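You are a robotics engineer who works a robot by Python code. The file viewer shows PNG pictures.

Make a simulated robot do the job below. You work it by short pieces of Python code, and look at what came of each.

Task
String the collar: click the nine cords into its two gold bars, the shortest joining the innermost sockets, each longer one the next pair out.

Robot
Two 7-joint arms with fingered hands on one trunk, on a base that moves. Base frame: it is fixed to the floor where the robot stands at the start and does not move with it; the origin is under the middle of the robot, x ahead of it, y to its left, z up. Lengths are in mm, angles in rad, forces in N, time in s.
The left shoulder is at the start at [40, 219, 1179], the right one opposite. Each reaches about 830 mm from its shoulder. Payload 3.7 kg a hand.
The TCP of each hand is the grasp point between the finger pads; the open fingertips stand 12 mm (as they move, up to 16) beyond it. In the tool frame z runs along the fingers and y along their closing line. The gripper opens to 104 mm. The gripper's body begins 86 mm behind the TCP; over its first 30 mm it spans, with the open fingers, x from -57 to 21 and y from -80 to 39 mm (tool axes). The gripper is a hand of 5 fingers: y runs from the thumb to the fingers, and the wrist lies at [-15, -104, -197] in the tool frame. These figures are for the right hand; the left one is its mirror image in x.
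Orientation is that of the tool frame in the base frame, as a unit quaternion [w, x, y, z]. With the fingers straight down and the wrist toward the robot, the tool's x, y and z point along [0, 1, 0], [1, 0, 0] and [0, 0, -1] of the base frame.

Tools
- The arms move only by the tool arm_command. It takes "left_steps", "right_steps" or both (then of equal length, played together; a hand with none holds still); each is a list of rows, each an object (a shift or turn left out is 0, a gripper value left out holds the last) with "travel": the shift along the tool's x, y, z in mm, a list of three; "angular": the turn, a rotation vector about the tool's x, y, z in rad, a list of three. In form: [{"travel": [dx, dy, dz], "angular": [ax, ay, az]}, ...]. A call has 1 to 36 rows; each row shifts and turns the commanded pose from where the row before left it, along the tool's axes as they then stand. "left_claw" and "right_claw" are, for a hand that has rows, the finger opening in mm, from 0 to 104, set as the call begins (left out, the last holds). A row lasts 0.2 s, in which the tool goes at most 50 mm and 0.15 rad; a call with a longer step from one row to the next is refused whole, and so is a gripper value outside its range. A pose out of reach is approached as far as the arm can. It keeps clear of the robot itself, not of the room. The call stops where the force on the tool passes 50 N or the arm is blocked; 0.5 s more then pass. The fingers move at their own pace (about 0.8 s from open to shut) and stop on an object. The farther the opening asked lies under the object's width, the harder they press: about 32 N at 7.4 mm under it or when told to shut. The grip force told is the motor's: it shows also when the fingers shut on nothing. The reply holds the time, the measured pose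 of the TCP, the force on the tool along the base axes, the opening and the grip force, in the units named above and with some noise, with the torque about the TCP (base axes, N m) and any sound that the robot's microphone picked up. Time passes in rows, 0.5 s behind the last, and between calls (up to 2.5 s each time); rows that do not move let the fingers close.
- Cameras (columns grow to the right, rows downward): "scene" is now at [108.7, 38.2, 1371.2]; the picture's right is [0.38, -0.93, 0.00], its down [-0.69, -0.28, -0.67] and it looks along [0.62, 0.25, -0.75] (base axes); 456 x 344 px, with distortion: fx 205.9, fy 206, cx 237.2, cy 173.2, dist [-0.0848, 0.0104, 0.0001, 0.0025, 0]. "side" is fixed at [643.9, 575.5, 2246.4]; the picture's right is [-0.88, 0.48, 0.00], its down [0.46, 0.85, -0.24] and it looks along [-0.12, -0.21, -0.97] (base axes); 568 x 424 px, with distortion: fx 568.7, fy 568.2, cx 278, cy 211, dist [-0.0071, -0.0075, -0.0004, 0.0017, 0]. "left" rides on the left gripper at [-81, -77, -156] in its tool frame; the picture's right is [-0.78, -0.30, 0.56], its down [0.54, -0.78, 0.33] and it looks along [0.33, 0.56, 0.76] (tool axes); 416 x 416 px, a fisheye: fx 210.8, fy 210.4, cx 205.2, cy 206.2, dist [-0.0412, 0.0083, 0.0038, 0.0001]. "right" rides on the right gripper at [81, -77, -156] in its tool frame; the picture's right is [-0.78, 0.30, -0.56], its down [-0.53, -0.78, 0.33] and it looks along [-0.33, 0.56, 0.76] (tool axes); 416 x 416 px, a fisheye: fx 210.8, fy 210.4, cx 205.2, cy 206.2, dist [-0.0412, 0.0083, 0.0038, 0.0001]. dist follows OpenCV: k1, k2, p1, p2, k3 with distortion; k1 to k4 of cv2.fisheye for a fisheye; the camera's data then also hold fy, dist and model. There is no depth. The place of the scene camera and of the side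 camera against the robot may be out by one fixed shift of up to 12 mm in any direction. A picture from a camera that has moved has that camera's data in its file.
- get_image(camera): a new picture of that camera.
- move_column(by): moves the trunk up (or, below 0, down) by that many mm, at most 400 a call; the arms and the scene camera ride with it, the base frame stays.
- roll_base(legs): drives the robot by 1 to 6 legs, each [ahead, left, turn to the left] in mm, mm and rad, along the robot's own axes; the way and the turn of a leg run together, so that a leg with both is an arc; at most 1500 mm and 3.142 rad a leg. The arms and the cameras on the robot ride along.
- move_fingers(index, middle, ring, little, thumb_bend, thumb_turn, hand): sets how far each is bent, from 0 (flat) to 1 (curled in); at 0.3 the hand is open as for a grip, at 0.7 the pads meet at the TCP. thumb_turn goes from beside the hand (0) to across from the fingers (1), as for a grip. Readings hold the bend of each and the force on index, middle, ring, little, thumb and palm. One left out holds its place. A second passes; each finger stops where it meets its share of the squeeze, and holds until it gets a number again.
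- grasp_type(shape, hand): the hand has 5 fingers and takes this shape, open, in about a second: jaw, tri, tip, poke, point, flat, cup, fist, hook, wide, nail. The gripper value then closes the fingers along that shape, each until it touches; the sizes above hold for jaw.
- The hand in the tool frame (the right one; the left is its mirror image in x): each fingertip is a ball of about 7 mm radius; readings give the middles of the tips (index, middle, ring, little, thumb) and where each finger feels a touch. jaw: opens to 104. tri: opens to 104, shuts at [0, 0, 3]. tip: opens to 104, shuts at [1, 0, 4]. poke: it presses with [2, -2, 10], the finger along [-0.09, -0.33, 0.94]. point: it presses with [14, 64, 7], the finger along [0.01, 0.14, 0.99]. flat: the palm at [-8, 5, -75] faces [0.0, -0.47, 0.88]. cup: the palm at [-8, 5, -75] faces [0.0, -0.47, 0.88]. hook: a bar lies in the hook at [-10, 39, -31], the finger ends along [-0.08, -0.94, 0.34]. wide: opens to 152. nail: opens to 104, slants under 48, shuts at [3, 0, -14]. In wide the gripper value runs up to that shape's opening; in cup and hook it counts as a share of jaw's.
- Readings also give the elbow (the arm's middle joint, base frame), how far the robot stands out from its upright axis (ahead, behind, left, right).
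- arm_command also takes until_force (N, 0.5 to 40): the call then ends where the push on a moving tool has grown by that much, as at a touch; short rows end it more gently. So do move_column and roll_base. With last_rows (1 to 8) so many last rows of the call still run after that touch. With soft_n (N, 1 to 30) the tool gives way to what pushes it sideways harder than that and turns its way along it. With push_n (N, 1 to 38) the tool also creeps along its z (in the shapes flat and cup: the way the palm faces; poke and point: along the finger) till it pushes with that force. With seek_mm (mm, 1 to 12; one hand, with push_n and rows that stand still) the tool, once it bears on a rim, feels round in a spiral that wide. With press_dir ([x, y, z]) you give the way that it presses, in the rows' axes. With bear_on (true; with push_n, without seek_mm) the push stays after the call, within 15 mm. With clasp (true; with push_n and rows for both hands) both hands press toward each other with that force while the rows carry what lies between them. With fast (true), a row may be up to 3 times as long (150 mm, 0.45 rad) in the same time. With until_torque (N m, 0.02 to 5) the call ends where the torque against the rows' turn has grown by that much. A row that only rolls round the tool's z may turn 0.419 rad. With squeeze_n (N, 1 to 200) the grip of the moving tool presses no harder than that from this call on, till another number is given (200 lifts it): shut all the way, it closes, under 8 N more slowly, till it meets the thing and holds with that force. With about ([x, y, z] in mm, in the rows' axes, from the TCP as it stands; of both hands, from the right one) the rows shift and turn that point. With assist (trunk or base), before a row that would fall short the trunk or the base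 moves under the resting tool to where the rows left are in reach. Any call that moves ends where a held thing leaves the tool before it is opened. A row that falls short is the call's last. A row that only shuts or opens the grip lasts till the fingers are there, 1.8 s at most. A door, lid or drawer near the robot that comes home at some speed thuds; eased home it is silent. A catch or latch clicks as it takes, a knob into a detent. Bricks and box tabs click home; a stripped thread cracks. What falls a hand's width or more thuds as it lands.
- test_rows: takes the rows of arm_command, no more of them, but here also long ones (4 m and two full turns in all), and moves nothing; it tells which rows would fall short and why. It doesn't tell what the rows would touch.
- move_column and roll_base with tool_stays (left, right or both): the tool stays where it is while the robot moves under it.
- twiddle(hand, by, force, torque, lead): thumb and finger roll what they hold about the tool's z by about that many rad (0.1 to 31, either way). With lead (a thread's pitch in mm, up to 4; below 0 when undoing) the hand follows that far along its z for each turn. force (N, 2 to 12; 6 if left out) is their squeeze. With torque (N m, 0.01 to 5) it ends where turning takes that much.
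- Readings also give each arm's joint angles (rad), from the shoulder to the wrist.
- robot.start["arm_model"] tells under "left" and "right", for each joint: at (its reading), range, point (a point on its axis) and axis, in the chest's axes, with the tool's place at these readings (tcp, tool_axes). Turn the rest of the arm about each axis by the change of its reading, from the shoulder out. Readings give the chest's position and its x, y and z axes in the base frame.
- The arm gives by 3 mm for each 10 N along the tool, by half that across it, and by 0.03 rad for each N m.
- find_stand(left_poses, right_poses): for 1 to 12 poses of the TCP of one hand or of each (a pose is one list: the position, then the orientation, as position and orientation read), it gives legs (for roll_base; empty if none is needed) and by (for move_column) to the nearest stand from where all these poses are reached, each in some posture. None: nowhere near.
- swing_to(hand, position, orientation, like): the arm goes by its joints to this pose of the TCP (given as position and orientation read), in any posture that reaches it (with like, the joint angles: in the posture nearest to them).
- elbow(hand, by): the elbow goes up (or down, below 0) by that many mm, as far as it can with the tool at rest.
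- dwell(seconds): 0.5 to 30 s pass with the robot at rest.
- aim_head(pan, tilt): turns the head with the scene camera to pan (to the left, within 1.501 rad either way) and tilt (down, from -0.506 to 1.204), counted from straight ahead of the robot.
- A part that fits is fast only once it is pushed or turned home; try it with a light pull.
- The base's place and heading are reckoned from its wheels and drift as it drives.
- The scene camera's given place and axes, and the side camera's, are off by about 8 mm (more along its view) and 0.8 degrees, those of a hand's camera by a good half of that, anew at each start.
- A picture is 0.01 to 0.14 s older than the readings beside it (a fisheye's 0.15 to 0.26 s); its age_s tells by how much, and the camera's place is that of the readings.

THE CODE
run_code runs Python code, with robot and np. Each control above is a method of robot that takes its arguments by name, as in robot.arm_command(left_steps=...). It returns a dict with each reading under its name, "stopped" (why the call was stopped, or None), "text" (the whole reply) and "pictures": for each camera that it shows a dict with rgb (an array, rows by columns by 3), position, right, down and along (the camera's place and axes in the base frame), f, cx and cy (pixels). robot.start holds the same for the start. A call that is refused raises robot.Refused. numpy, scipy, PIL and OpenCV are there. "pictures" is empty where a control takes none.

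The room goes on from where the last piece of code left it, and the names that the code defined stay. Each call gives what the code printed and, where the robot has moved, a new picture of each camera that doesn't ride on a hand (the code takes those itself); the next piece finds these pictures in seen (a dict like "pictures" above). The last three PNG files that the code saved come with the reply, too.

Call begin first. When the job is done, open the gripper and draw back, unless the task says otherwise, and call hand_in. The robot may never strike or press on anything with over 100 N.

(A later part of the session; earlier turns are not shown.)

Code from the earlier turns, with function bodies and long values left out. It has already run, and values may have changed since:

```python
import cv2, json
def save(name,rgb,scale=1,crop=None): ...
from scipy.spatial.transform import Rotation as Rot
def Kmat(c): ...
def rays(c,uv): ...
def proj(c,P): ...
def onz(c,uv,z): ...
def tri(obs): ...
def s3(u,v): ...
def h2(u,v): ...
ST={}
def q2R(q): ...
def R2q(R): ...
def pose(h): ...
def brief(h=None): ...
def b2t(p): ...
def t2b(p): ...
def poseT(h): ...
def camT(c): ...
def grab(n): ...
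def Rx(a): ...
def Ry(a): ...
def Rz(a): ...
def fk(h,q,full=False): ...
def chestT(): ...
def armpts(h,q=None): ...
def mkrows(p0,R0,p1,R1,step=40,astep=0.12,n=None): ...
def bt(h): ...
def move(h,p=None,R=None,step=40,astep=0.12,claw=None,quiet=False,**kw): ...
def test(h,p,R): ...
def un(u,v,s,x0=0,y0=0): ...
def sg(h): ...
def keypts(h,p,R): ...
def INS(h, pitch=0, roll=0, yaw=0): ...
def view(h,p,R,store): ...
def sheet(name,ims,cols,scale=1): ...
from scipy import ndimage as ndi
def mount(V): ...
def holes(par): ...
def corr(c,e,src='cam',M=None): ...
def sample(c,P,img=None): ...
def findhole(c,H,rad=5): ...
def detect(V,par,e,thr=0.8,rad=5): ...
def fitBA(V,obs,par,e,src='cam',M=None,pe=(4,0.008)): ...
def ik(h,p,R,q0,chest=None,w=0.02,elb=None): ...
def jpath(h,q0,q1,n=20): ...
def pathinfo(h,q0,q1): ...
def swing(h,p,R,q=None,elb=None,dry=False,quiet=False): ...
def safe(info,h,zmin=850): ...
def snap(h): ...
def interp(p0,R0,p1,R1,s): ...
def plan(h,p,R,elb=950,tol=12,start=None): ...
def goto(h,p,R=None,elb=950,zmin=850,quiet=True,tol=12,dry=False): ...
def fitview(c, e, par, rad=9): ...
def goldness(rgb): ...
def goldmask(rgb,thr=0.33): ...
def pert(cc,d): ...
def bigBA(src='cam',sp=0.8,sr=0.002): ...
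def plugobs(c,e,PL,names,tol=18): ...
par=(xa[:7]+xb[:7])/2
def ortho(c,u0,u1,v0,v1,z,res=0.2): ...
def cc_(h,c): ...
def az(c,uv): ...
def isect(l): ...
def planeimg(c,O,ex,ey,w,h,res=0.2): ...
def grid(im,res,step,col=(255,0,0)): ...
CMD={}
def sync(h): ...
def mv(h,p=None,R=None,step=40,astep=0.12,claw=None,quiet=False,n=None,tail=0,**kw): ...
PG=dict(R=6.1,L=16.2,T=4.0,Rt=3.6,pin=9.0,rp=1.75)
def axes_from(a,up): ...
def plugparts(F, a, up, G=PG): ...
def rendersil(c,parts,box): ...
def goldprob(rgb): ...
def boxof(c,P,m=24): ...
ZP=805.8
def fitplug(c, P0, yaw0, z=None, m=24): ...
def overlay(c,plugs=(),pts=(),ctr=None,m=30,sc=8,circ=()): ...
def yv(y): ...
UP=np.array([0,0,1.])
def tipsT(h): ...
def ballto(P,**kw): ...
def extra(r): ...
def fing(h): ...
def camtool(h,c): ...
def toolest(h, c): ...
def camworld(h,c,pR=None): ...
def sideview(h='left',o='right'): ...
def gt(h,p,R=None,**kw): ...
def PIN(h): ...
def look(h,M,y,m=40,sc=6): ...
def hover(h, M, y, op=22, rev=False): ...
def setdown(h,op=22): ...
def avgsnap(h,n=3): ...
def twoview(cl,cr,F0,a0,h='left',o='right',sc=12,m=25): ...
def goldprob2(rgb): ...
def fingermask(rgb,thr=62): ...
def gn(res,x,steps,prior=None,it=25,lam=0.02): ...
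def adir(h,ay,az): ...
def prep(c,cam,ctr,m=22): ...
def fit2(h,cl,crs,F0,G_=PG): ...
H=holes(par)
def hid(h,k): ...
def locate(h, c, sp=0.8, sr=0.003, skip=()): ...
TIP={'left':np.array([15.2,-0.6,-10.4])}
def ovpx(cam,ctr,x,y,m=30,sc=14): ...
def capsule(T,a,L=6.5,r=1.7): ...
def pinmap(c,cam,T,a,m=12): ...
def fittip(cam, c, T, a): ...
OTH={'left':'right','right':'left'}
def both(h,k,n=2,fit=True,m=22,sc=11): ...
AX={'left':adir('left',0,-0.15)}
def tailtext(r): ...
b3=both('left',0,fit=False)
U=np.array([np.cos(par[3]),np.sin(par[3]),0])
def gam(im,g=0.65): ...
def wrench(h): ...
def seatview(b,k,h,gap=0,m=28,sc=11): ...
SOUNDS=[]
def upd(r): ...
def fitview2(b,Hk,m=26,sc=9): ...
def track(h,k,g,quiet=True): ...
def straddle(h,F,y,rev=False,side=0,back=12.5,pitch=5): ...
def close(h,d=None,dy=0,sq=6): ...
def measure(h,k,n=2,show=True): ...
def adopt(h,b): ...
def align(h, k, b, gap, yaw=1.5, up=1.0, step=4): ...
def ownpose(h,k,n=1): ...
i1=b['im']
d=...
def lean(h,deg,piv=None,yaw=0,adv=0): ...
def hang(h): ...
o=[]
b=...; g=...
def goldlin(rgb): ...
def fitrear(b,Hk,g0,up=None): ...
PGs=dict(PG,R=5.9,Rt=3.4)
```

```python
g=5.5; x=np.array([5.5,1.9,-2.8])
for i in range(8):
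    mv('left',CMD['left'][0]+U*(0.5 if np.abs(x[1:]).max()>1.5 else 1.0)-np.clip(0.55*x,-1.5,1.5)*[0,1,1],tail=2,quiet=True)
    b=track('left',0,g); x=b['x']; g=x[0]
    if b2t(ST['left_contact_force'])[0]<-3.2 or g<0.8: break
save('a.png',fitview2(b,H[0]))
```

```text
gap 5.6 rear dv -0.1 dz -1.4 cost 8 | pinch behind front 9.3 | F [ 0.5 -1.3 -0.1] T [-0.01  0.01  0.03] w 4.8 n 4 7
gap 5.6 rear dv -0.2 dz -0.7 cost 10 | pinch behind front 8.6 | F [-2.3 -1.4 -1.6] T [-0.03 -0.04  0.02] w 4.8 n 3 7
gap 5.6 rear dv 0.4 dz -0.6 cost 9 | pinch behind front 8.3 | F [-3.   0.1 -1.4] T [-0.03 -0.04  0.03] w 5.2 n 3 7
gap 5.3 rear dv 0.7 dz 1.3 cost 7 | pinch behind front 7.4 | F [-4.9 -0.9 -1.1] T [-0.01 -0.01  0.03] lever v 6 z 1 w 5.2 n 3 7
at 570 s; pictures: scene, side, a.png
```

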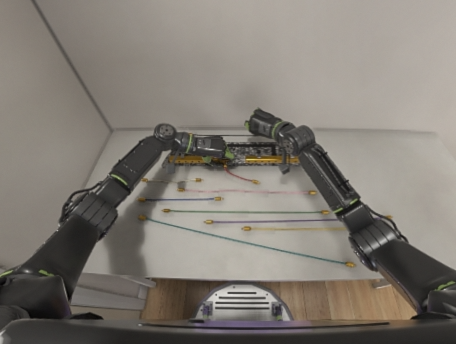

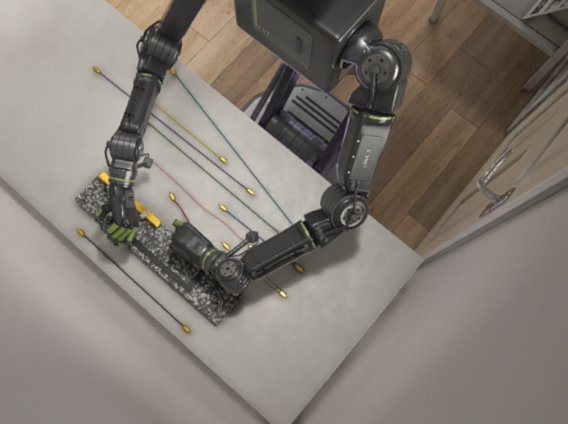

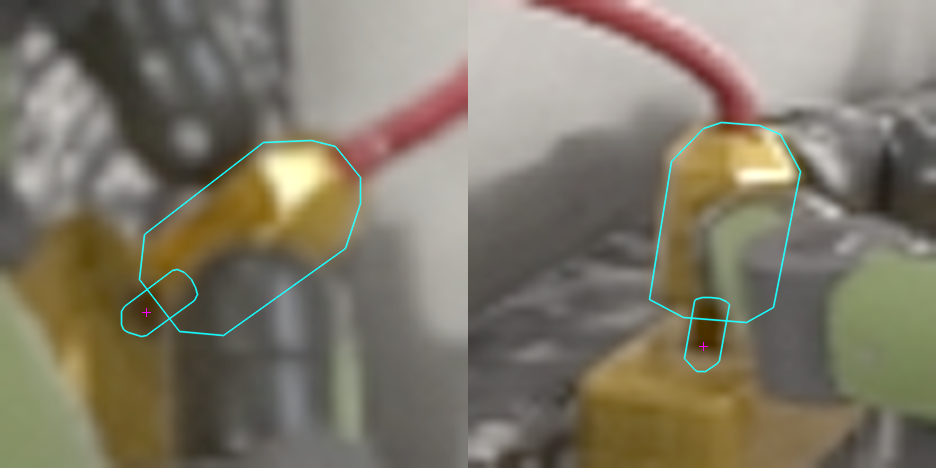

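```python
mv('left',CMD['left'][0]-U*1.0,tail=1,quiet=True)
lean('left',5,yaw=1.5)
mv('left',CMD['left'][0]+[0,0,-0.5],claw=0,squeeze_n=28,tail=3,quiet=True)
b=track('left',0,g); x=b['x']; g=x[0]; print(hang('left'))
for i in range(8):
    mv('left',CMD['left'][0]+U*1.2-np.clip(0.4*x,-.7,.7)*[0,1,1],tail=2,quiet=True)
    b=track('left',0,g); x=b['x']; g=x[0]
    if b2t(ST['left_contact_force'])[0]<-17 or g<0.8 or SOUNDS: break
fing('left'); save('a.png',fitview2(b,H[0]))
```

```text
gap 5.1 rear dv 0.4 dz -0.0 cost 9 | pinch behind front 7.9 | F [-1.3 -0.8 -1.8] T [-0.01  0.01 -0.01] w 1.8 n 6 7
[ 4.2  9.9 26.2]
gap 5.0 rear dv -0.1 dz -0.3 cost 8 | pinch behind front 7.9 | F [-2.6 -1.1 -2.6] T [ 0.03 -0.    0.01] w 1.4 n 6 7
gap 4.4 rear dv -0.2 dz -0.3 cost 10 | pinch behind front 7.9 | F [-4.2 -0.1 -3.2] T [-0.02 -0.    0.06] lever v 14 z 0 w 1.3 n 6 7
gap 3.9 rear dv -0.7 dz -0.2 cost 9 | pinch behind front 7.7 | F [-5.4  0.7 -3.2] T [-0.03 -0.02  0.02] lever v 4 z 4 w 1.3 n 6 7
gap 3.3 rear dv -0.4 dz -1.2 cost 11 | pinch behind front 7.5 | F [-6.4 -1.2 -1.8] T [-0.02  0.01  0.02] lever v 3 z -1 w 0.8 n 6 7
gap 2.9 rear dv -0.6 dz -0.9 cost 10 | pinch behind front 7.1 | F [-8.  -0.9 -2.2] T [-0.02 -0.03  0.06] lever v 8 z 4 w 0.8 n 5 7
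gap 0.8 rear dv -1.0 dz -0.0 cost 9 | pinch behind front 7.5 | F [-4.7 -1.6 -4.6] T [-0.02  0.04  0.02] lever v 4 z -8 w 0.4 n 6 7
{'width': 0.4, 'finger_force': 27.8, 'shape': 'nail', 'bend': [0.75, 1.0, 1.0, 1.0, 0.5, 1.0], 'finger forces': [27.1, 0.0, 0.0, 0.0, 27.1, 0.0], 'touch': [[-1.9, 2.9, -8.4], None, None, None, [-0.7, -7.9, -6.4]]} [[-4.6, 7.9, -13.4], [-2.8, -12.9, -14.0]]
at 580 s; pictures: scene, side, a.png
```

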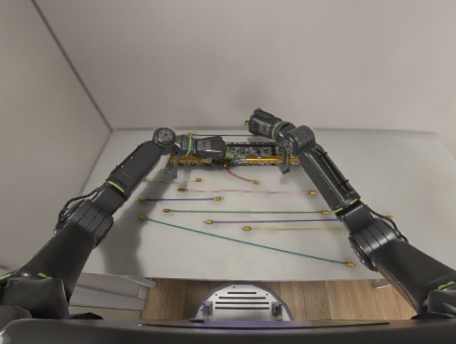

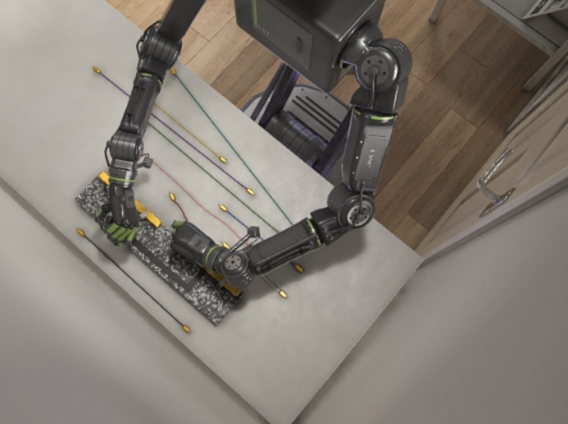

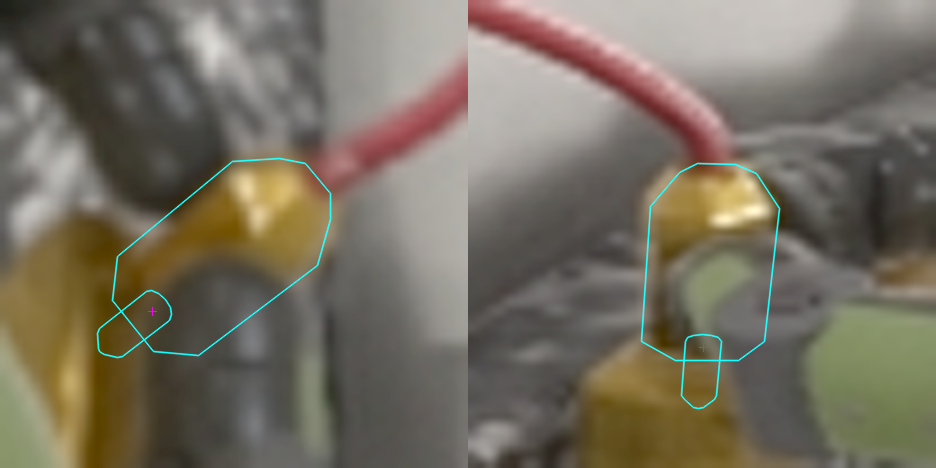

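```python
print(tailtext(ST), [k for k in ST if not k.startswith(('left','right'))])
for i in range(2):
    r=mv('left',CMD['left'][0]+U*1.0+[0,0,-0.4],tail=2,quiet=True); print(tailtext(r))
    b=track('left',0,g); x=b['x']; g=x[0]
i1=fitview2(b,H[0])
mv('left',claw=0,squeeze_n=14,tail=2,quiet=True)
for i in range(8):
    r=mv('left',CMD['left'][0]-U*0.9,tail=3,quiet=True); f=b2t(ST['left_contact_force'])[0]; print(wrench('left'),tailtext(r))
    if f>3.5: break
b=track('left',0,g); save('a.png',np.vstack([i1,fitview2(b,H[0])]))
```

```text
[] ['stopped', 'text', 't', 'trunk travel left (down, up)', 'robot x, y, heading', 'stands out', 'chest position', 'chest axes', 'head pan, tilt']
[]
gap 0.7 rear dv -1.0 dz -0.2 cost 10 | pinch behind front 7.4 | F [-6.9 -1.7 -3.8] T [-0.01  0.03  0.01] lever v 1 z -4 w 0.4 n 6 7
   SOUND: heard: snap
['heard: snap']
gap -0.2 rear dv -1.3 dz -0.3 cost 10 | pinch behind front 7.4 | F [-7.2 -1.4 -2.4] T [0.01 0.02 0.11] lever v 15 z -3 w 0.4 n 6 7
F [-5.5 -0.9 -3.4] T [0.01 0.02 0.1 ] lever v 18 z -3 []
F [-4.  -0.5 -4.1] T [-0.02 -0.02  0.08] lever v 20 z 6 []
F [-3.8 -1.7 -4.2] T [-0.04  0.03  0.1 ] lever v 26 z -7 []
F [-2.1 -2.4 -5. ] T [-0.01  0.01  0.08] []
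F [-1.1 -1.3 -5.5] T [-0.03  0.06  0.08] []
F [ 0.7 -0.2 -5.7] T [-0.07  0.1   0.06] []
F [ 0.2  2.9 -4.4] T [-0.01  0.04  0.2 ] []
F [ 1.1  1.8 -4.3] T [-0.01  0.03  0.1 ] []
gap -1.0 rear dv 1.5 dz 0.0 cost 27 | pinch behind front 9.5 | F [ 1.3  1.2 -3. ] T [0.   0.06 0.04] w 2.7 n 4 7
at 592 s; pictures: scene, side, a.png
```

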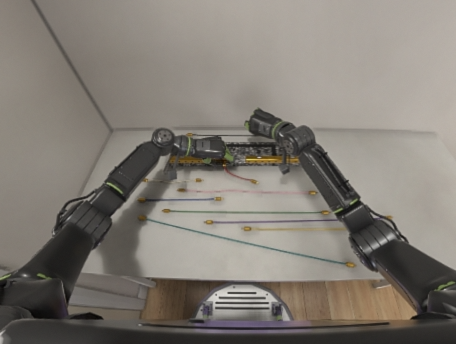

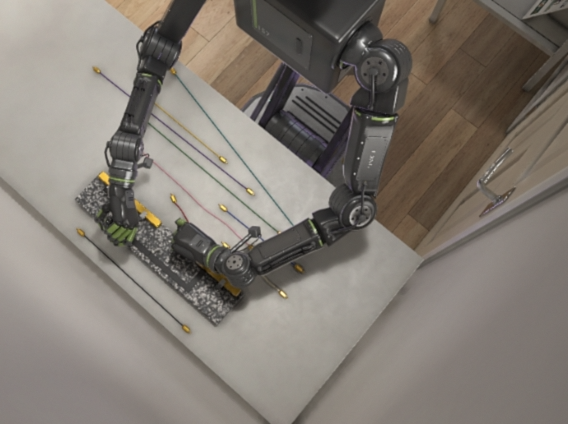

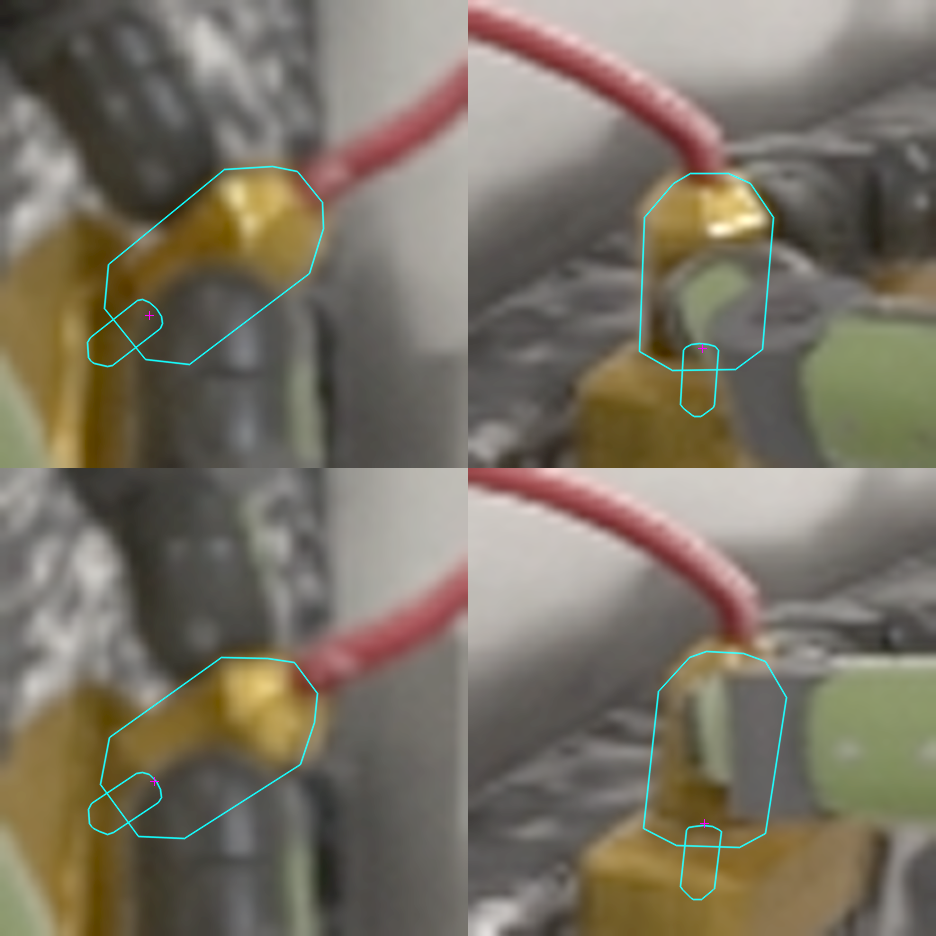

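```python
def release(h,op=13):
    mv(h,claw=0,squeeze_n=4,tail=2,quiet=True)
    mv(h,claw=op,tail=4,quiet=True); print('released',wrench(h),ST[h+'_width'],ST.get(h+'_touch'))
    R=CMD[h][1]
    r=mv(h,CMD[h][0]-R[:,2]*12-U*3,step=3,until_force=4,quiet=True)
    if not r['stopped']: mv(h,CMD[h][0]+[-22,0,30],step=12,quiet=True)
release('left')
cr=avgsnap('right'); pr,Rr,K,rms=locate('right',cr); w2=camworld('right',cr,(pr,Rr))
cl=avgsnap('left'); p,R,K,rms=locate('left',cl); w=camworld('left',cl,(p,R)); print(K)
bb=dict(c=cl,co=cr,w=w,w2=w2,p=p,R=R); print(fitrear(bb,H[0],0))
save('a.png',seatview(bb,0,'left',0,m=26,sc=10)); save('b.png',cl['rgb'],2)
```

```text
released F [ 0.2 -0.3 -1.8] T [ 0.01 -0.02 -0.04] 13.3 [None, None, None, None, [0.7, -9.3, -7.0]]
[2, 3, 4, 5, 9, 10]
(array([-0.31, -1.43,  1.79]), np.float64(37.22046926064518))
at 599 s; pictures: scene, side, a.png, b.png
```

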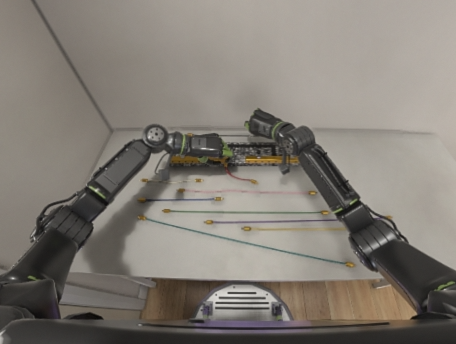

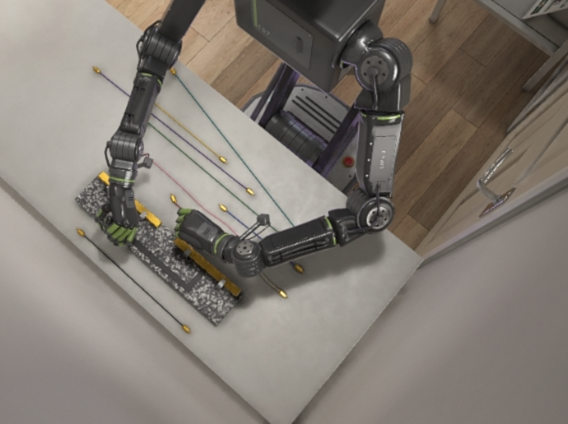

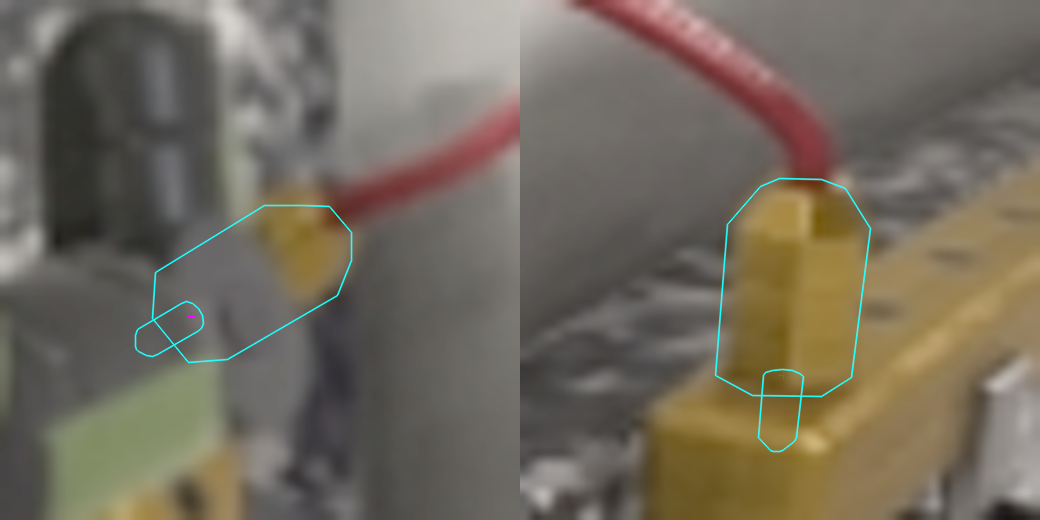

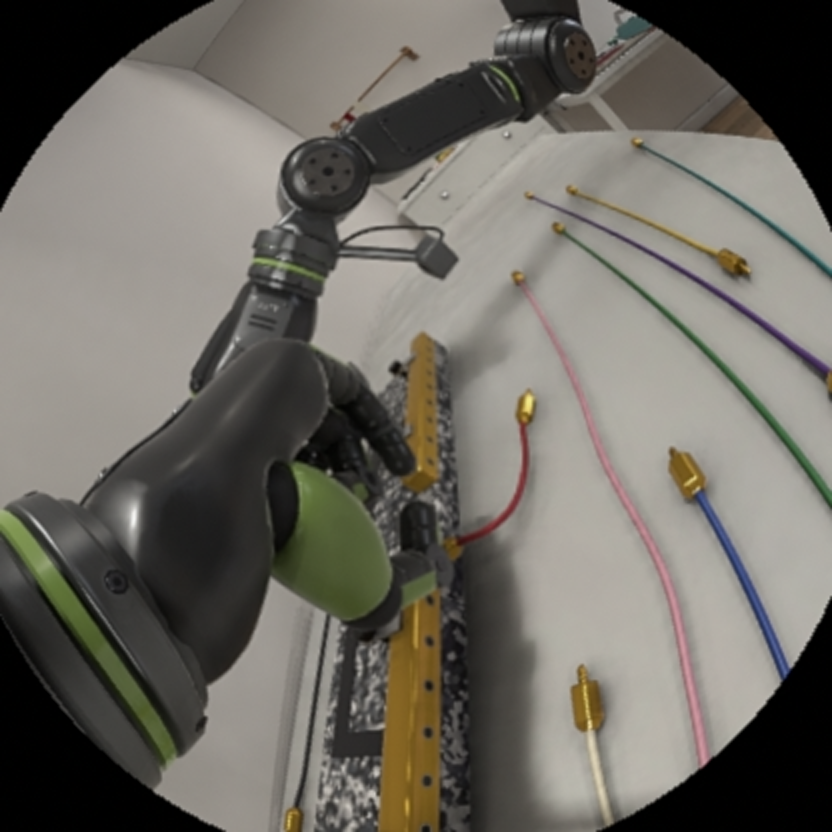

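```python
P0=onz(w,[un(526,408,2)],ZP)[0]; Fr,yr,cost=fitplug(w,P0,-90); print(Fr,yr,cost)
def obspose(o,k):
    # the free hand looks at socket k of the other bar from the inner side
    h=OTH[o]; s=sg(o); Hk=H[hid(h,k)]
    return np.array([875,Hk[1]-s*125,905.]),INS(o,65,0,-10*s)
mv('left',[700,30,900],INS('left',20,15,0),step=25,quiet=True)
mv('left',[740,130,940],INS('left',45,5,15),step=25)
mv('right',[780,-230,930],INS('right',40,0,-35),step=25,quiet=True)
mv('right',[700,-220,900],INS('right',10,0,-80),step=25)
F,y,cost,i1=hover('right',Fr-8*yv(yr),yr,op=20); bt('right'); save('a.png',i1)
```

```text
[ 691.23 -149.4   805.8 ] -95.53418568176438 0.288272887468338
left p [737.3 132.  936.2] x [0.67 0.25 0.7 ] z [ 0.7   0.12 -0.71] F [ 0.4 -0.6  0.5] w 13.4 gf 0.0 elb [ 344.  386. 1066.] j [ 0.56  1.07 -0.73  1.98  0.98 -0.61 -0.76] stop None
   err [-2.7  2.  -3.8] [-4.  1.  3.] {}
right p [ 700.9 -220.4  900.1] x [-0.17  0.97 -0.18] z [ 0.04 -0.17 -0.98] F [-0.1  0.5 -0.5] w 23.0 gf 0.1 elb [ 412. -382.  932.] j [ 0.51  0.22 -0.56  1.95  0.07 -1.72  0.35] stop None
   err [ 0.9 -0.4  0.1] [-1. -5. -1.] {}
hover [ 688.4 -148.8  805.8] -112.1 0.173 off [ 2.1 -0.7  1.8]
right p [ 681.3 -134.3  835.5] x [0.1 1.  0. ] z [ 0.  0. -1.] F [ 0.6 -0.3 -0.7] w 19.6 gf 0.1 elb [ 414. -361.  927.] j [ 0.51  0.16 -0.84  1.8  -0.04 -1.64  0.93] stop None
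at 608 s; pictures: scene, side, a.png
```

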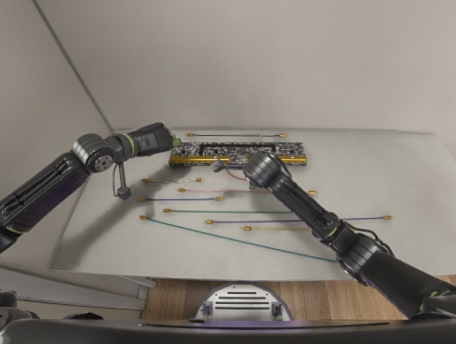

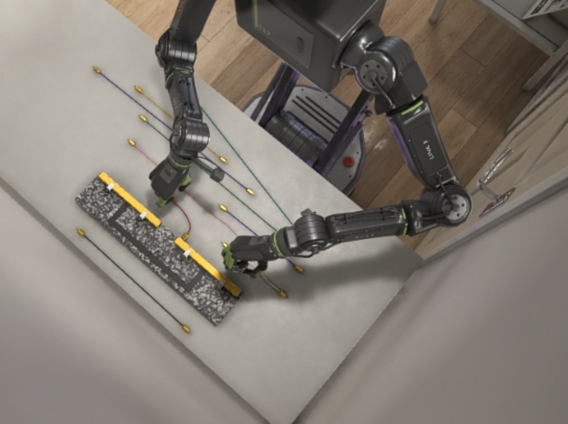

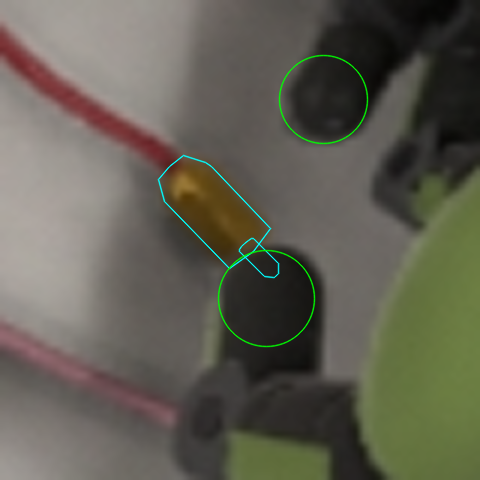

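```python
upd(robot.elbow(hand='left',by=-110)); bt('left')
def guard(h):
    e=b2t(ST[h+'_elbow'])
    if h=='left' and e[1]>312 and e[2]>955: upd(robot.elbow(hand=h,by=float(-min(90,e[2]-945))))
    elif e[2]>1035: upd(robot.elbow(hand=h,by=float(-(e[2]-975))))
    e=b2t(ST[h+'_elbow'])
    if (h=='left' and e[1]>352) or e[2]<893: print('ELBOW WARNING',h,e.round(0)); raise RuntimeError('elbow')
def go(h,p,R=None,step=25,astep=0.1,**kw):
    # long free move in pieces, watching the elbow
    p0,R0=CMD[h]; p=np.array(p,float); R=R0 if R is None else R
    N=int(max(1,np.ceil(np.linalg.norm(p-p0)/90),np.ceil(np.linalg.norm(Rot.from_matrix(R0.T@R).as_rotvec())/0.45)))
    for i in range(1,N+1):
        pi,Ri=interp(p0,R0,p,R,i/N); r=mv(h,pi,Ri,step=step,astep=astep,quiet=True,**kw)
        if r['stopped']: raise RuntimeError(r['stopped'])
        if np.linalg.norm(poseT(h)[0]-pi)>7: bt(h); print(tailtext(r)); raise RuntimeError('fell short')
        guard(h)
    return r
def hover(h,M,y,op=22,rev=False):
    Rg=INS(h,0,0,y+(180 if rev else 0)); s=sg(h)
    go(h,np.r_[M[:2],ZP]-Rg@(PIN(h)+np.array([-12*s,19,42])),Rg,claw=op,tail=1)
    F,y2,cost,im,p,R=look(h,M,y); print('hover',F.round(1),round(y2,1),round(cost,3),'off',(p-CMD[h][0]).round(1))
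    CMD[h]=(CMD[h][0]+0.6*(p-CMD[h][0]),CMD[h][1])
    return F,y2,cost,im
F,y,cost,i1=hover('right',F-8*yv(y),y,op=20)
F,y2,cost,i2,d=straddle('right',F,y,side=1,back=13,pitch=0)
sheet('a.png',[i1,i2],2,1)
```

```text
left p [737.1 132.2 936.2] x [0.67 0.25 0.7 ] z [ 0.7   0.12 -0.71] F [-0.1  0.  -0.5] w 13.4 gf 0.0 elb [331. 301. 959.] j [ 0.26  0.66 -0.16  1.98  0.96 -1.02 -1.14] stop None
hover [ 687.4 -148.3  805.8] -116.1 0.055 off [2.2 0.8 0.9]
straddle [ 687.2 -148.5  805.8] -115.1 0.04 plug off pinch (tool) [-0.7  0.8  0. ] z 796.4 None
at 614 s; pictures: scene, side, a.png
```

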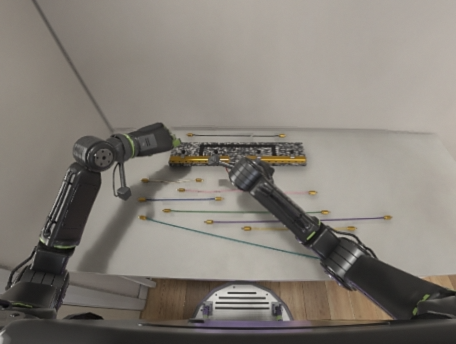

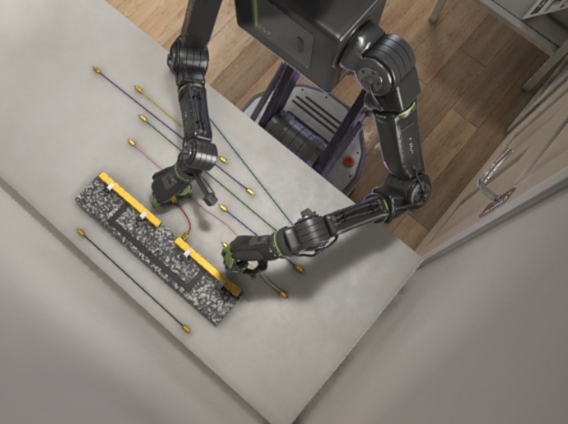

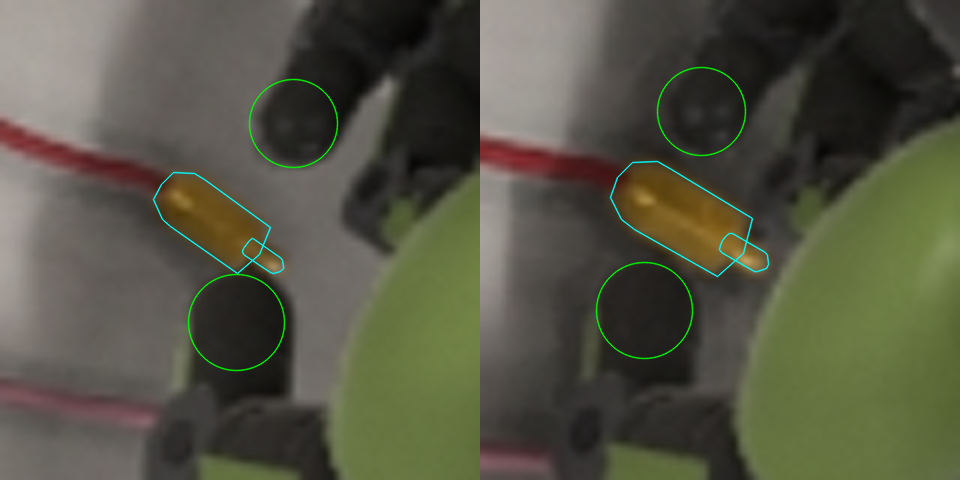

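```python
i1=close('right',d*[1,0.5,0],dy=(y2-y)/2)
TIP0={'left':np.array([17,-1.2,-11.5]),'right':np.array([-17,-1.2,-11.5])}
def present(h,k,via=None,pitch=-3,roll=27):
    s=sg(h); Hk=H[hid(h,k)]; TIP[h]=TIP0[h].copy(); AX[h]=adir(h,0,-0.12)
    Rm=INS(h,0,12,-20*s); go(h,Hk+[-32,0,4]-Rm@TIP[h],Rm,step=12)
    Ri=INS(h,pitch,roll,0); go(h,Hk+[-12,0,0]-Ri@TIP[h],Ri,step=8,astep=0.08,tail=1)
R_=CMD['right'][1]
go('right',np.array([700,-128,838.])-R_@PIN('right'),step=10)
R_=INS('right',0,5,-55); go('right',np.array([700,-126,838.])-R_@PIN('right'),R_)
present('right',0); bt('right')
pl,Rl=obspose('left',0); go('left',pl+[-40,60,20],Rl); go('left',pl,Rl,tail=1); bt('left')
b=measure('right',0); save('a.png',b['im']); save('b.png',i1)
```

```text
z at table 793.0 w 6.3 touch [[0.8, 4.2, -9.4], [0.8, -7.2, -10.7]]
right p [ 726.6 -119.1  820.5] x [-1.   -0.02  0.05] z [-0.05  0.45 -0.89] F [ 0.7  0.2 -0.5] w 6.0 gf 6.1 elb [ 476. -401.  990.] j [ 0.8   0.28 -0.78  0.94  1.82 -1.22 -1.45] stop None
left p [872.9   0.3 899.1] x [0.41 0.07 0.91] z [ 0.89  0.16 -0.42] F [ 0.1 -0.1  0.2] w 13.4 gf 0.0 elb [421. 187. 941.] j [ 0.53  0.26 -0.47  1.46  0.59 -0.61 -1.44] stop None
tip-hole [-11.95  -2.23  -0.9 ] yaw/up [-1.4  4.1] L 28.2 | miss 0.32 sc 0.94 0.94 cost 3 | tool tip [-17.1  -2.9 -13.2] dir [-0.99  0.02 -0.13] | holes 4 7 ok True
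at 634 s; pictures: scene, side, a.png, b.png
```

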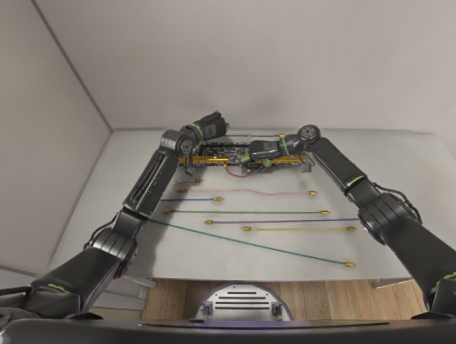

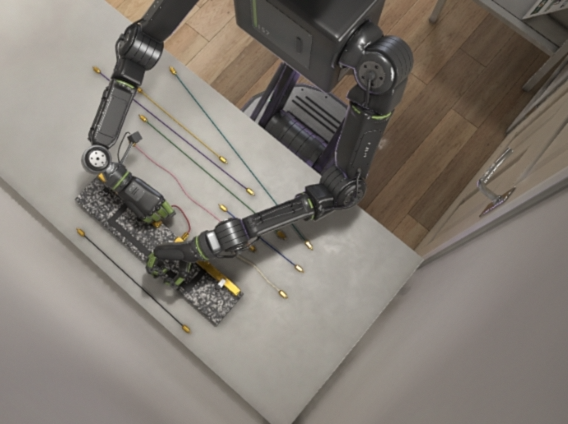

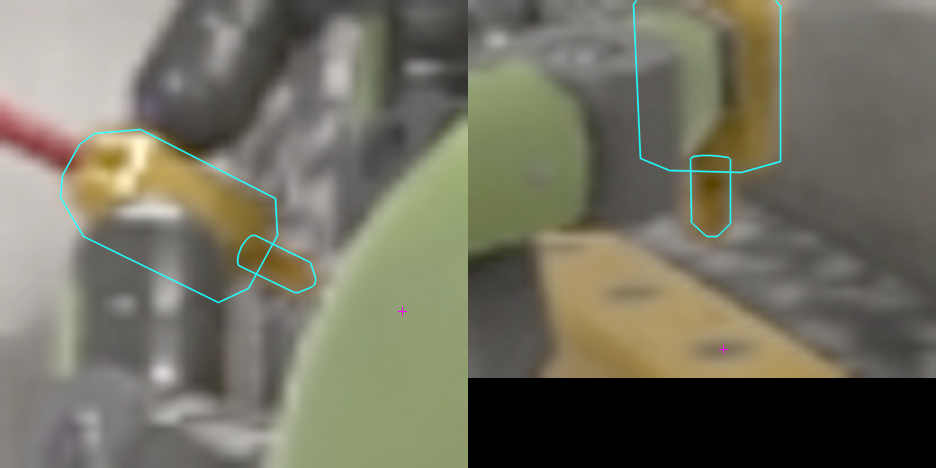

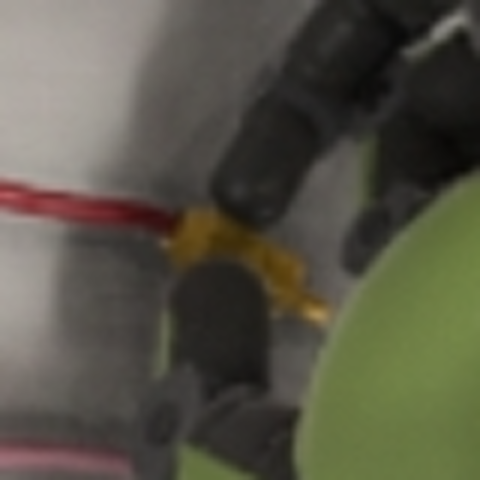

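```python
def obspose(o,k):
    h=OTH[o]; s=sg(o); Hk=H[hid(h,k)]
    return np.array([866,Hk[1]-s*106,908.]),INS(o,65,0,-3*s)
def Fx(h): return b2t(ST[h+'_contact_force'])[0]
def shift(h,d,**kw): return mv(h,CMD[h][0]+np.array(d,float),quiet=True,**{'tail':1,'step':4,**kw})
def centre(h,k,gap=7.0):
    for i in range(3):
        b=measure(h,k)
        if not b['ok']: print('MEASURE NOT OK'); return b
        adopt(h,b); d=b['T']-H[hid(h,k)]
        if i and np.abs(d[1:]).max()<0.8: break
        shift(h,-d-gap*U)
    return b
def feed(h,k,b):
    d=b['T']-H[hid(h,k)]; shift(h,-d-2.5*U)
    for i in range(3):
        d,o=ownpose(h,k); 
        if np.abs(d[1:]).max()<0.3: break
        shift(h,-d*[0,1,1]*(1.2 if i else 1))
    print('before feed',d.round(2))
    shift(h,U*(0.8-d[0]),step=1.5,tail=2); g=7.4
    for i in range(5):
        d,o=ownpose(h,k); print('  depth',d.round(2),wrench(h))
        if Fx(h)<-1.7 or d[0]>3.0: break
        shift(h,U*min(0.9,max(0.5,2.9-d[0])),tail=2)
    return track(h,k,8.2-d[0])
pl,Rl=obspose('left',0); go('left',pl,Rl,tail=1)
b=centre('right',0); i1=b['im']
if b['ok']:
    b=feed('right',0,b); save('a.png',np.vstack([i1,fitview2(b,H[9])]))
else: save('a.png',i1)
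```

```text
tip-hole [-12.03  -2.01  -0.78] yaw/up [-1.8  4.1] L 27.9 | miss 0.19 sc 0.95 0.93 cost 4 | tool tip [-17.   -3.  -13.2] dir [-0.99  0.01 -0.13] | holes 4 6 ok True
tip-hole [-7.23  1.    0.11] yaw/up [-0.5  5.1] L 27.8 | miss 0.03 sc 0.93 0.83 cost 4 | tool tip [-17.1  -2.6 -12.5] dir [-0.99  0.04 -0.13] | holes 4 5 ok True
tip-hole [-6.97 -0.08 -0.36] yaw/up [-0.7  5.1] L 27.9 | miss 0.11 sc 0.93 0.83 cost 3 | tool tip [-17.3  -2.5 -12.6] dir [-0.99  0.03 -0.13] | holes 4 5 ok True
before feed [-2.56  0.13 -0.04]
  depth [0.34 0.3  0.03] F [-1.2  0.2 -0.5] T [ 0.01 -0.02  0.01]
  depth [ 1.17 -0.03 -0.36] F [-1.3  1.   0.6] T [-0.01 -0.01 -0.02]
  depth [1.87 0.21 0.19] F [-2.4 -1.5 -0.4] T [-0.01 -0.03  0.  ]
gap 5.6 rear dv 0.9 dz -2.6 cost 4 | pinch behind front 12.8 | F [-2.  0. -1.] T [-0.03 -0.01 -0.04] w 5.0 n 4 4
at 647 s; pictures: scene, side, a.png
```

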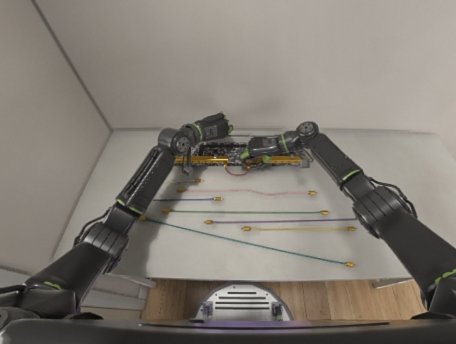

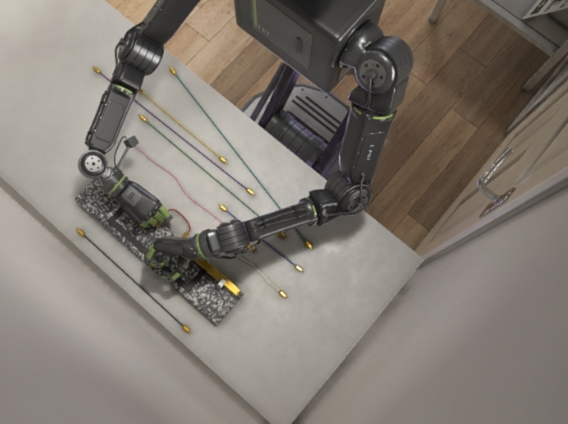

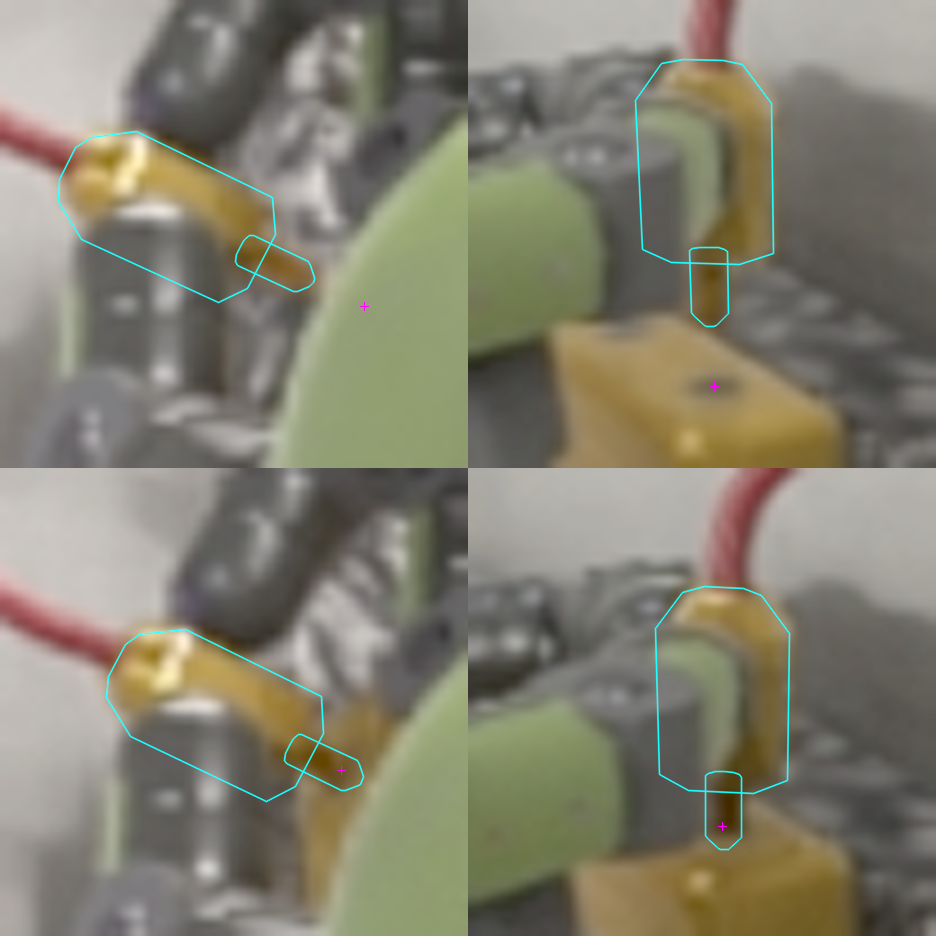

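```python
def seat(h,k,b,lean_deg=10):
    n0=len(SOUNDS); x=b['x']; piv=TIP[h]-AX[h]*20
    snapped=lambda: any('snap' in s for t,s in SOUNDS[n0:])
    if x[0]>6.9: print('NOT IN THE MOUTH'); return b,False
    for i in range(2):
        lean(h,lean_deg/2,piv=piv,adv=0.25); b=track(h,k,x[0]); x=b['x']
        if x[0]>7.3: print('CAME OUT'); return b,False
        shift(h,-np.clip(0.45*x,-1.3,1.3)*[0,1,1]+U*(0.5 if Fx(h)>-1 else 0))
    for i in range(4):
        b=track(h,k,x[0]); x=b['x']
        if x[0]>7.3: print('CAME OUT'); return b,False
        if np.abs(x[1:]).max()<1.0: break
        shift(h,-np.clip(0.5*x,-1.3,1.3)*[0,1,1]+U*(0.4 if Fx(h)>-1 else 0))
    mv(h,claw=0,squeeze_n=26,tail=2,quiet=True)
    for i in range(13):
        shift(h,U*1.25-np.clip(0.35*x,-.6,.6)*[0,1,1],tail=2)
        b=track(h,k,x[0]); x=b['x']
        if snapped() or Fx(h)<-16 or x[0]>7.3: break
    print('hand',hang(h),'snapped',snapped()); return b,snapped()
b,ok=seat('right',0,b); save('a.png',fitview2(b,H[9])); fing('right')
```

```text
gap 5.5 rear dv 0.6 dz -3.5 cost 4 | pinch behind front 12.6 | F [-1.   0.5 -0.4] T [0.02 0.01 0.01] w 4.6 n 4 4
gap 5.6 rear dv -0.0 dz -2.4 cost 4 | pinch behind front 12.5 | F [-1.4  1.1 -1.6] T [-0.01  0.02 -0.03] w 4.5 n 5 4
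gap 5.7 rear dv 0.2 dz -0.9 cost 5 | pinch behind front 12.0 | F [-3.1  0.1 -2.2] T [-0.02 -0.02 -0.01] lever v -3 z 8 w 4.4 n 5 4
gap 5.1 rear dv 0.4 dz -0.9 cost 6 | pinch behind front 11.8 | F [-3.2  1.1 -3.3] T [-0.01  0.04  0.01] lever v 3 z -11 w 2.8 n 5 4
gap 4.1 rear dv 0.6 dz -1.1 cost 6 | pinch behind front 11.9 | F [-4.4  1.  -2.1] T [-0.01 -0.01  0.01] lever v 2 z 1 w 2.1 n 5 4
gap 3.4 rear dv 0.6 dz -0.8 cost 6 | pinch behind front 11.9 | F [-6.3  1.7 -2.9] T [ 0.04 -0.01 -0.01] lever v -2 z 2 w 1.7 n 5 4
gap 3.2 rear dv 0.1 dz -0.6 cost 5 | pinch behind front 11.7 | F [-6.7  2.6 -4.3] T [-0.01  0.04  0.03] lever v 4 z -5 w 1.6 n 5 4
gap 1.2 rear dv 0.8 dz -0.6 cost 5 | pinch behind front 11.6 | F [-5.9  2.2 -3.6] T [-0.01  0.03 -0.02] lever v -3 z -4 w 1.4 n 5 4
   SOUND: heard: snap
gap 0.4 rear dv 0.7 dz -0.4 cost 6 | pinch behind front 11.6 | F [-5.7  2.  -3.4] T [ 0.01 -0.03 -0.01] lever v -2 z 5 w 1.4 n 5 4
hand [-3.1  6.  26.8] snapped True
{'width': 1.4, 'finger_force': 26.0, 'shape': 'nail', 'bend': [0.75, 1.0, 1.0, 1.0, 0.5, 1.0], 'finger forces': [26.8, 0.0, 0.0, 0.1, 25.1, 0.0], 'touch': [[1.3, 4.8, -8.9], None, None, None, [2.1, -6.6, -7.5]]} [[4.8, 8.1, -12.4], [2.6, -12.2, -13.8]]
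at 660 s; pictures: scene, side, a.png
```

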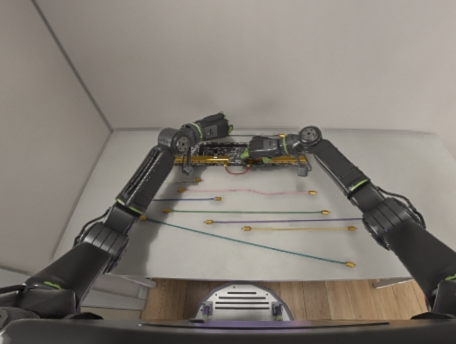

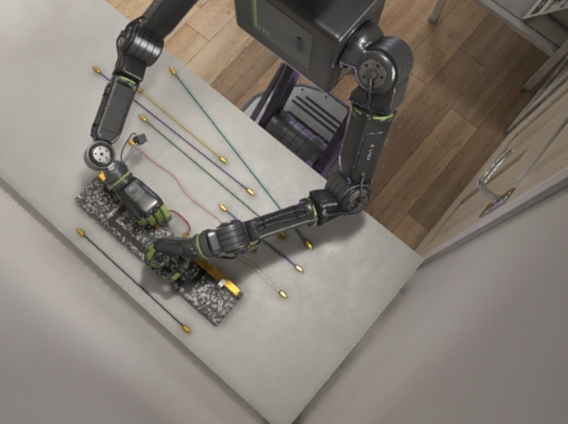

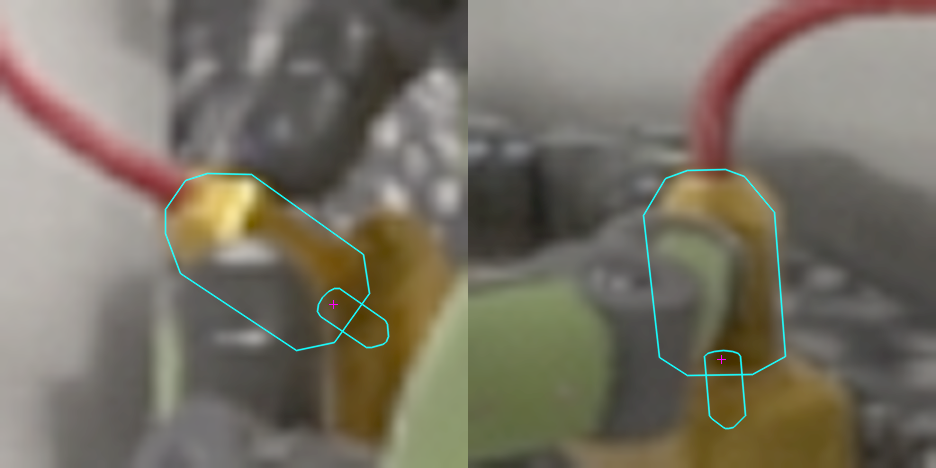

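```python
def finish(h,k):
    shift(h,U*0.8,tail=2); f0=Fx(h)
    mv(h,claw=0,squeeze_n=12,tail=1,quiet=True)
    F=b2t(ST[h+'_contact_force']); shift(h,np.array([-3.2,np.clip(F[1]*0.25,-1,1),np.clip(F[2]*0.25,-1,1)]),step=1.2,tail=3)
    for i in range(3):
        if Fx(h)>1.5: break
        shift(h,-U*0.9,tail=3)
    print('home push',round(f0,1),'pull',wrench(h))
    release(h)
    o=OTH[h]; co=avgsnap(o,2); po_,Ro_,K,rms=locate(o,co); w2=camworld(o,co,(po_,Ro_)); Hk=H[hid(h,k)]
    return gam(overlay(w2,[(Hk,U,UP)],ctr=Hk-12*U,m=26,sc=9))
i1=finish('right',0)
go('right',[720,-330,900],INS('right',20,10,-20)); go('right',[700,-450,940],INS('right',15,5,-45)); bt('right')
c=snap('left'); save('a.png',np.hstack([i1,cv2.resize(c['rgb'],(468,468))]))
```

```text
home push -5.6 pull F [ 1.8 -2.  -4.4] T [ 0.05  0.04 -0.02]
released F [0.1 0.7 0.8] T [-0.    0.02  0.  ] 14.0 None
right p [ 698.2 -451.1  937.6] x [-0.67  0.7  -0.26] z [ 0.24 -0.12 -0.96] F [ 0.5 -0.6  0.1] w 14.0 gf 0.0 elb [ 318. -584. 1022.] j [ 0.3   0.95 -0.09  1.88  1.16 -1.2  -0.53] stop None
at 677 s; pictures: scene, side, a.png
```

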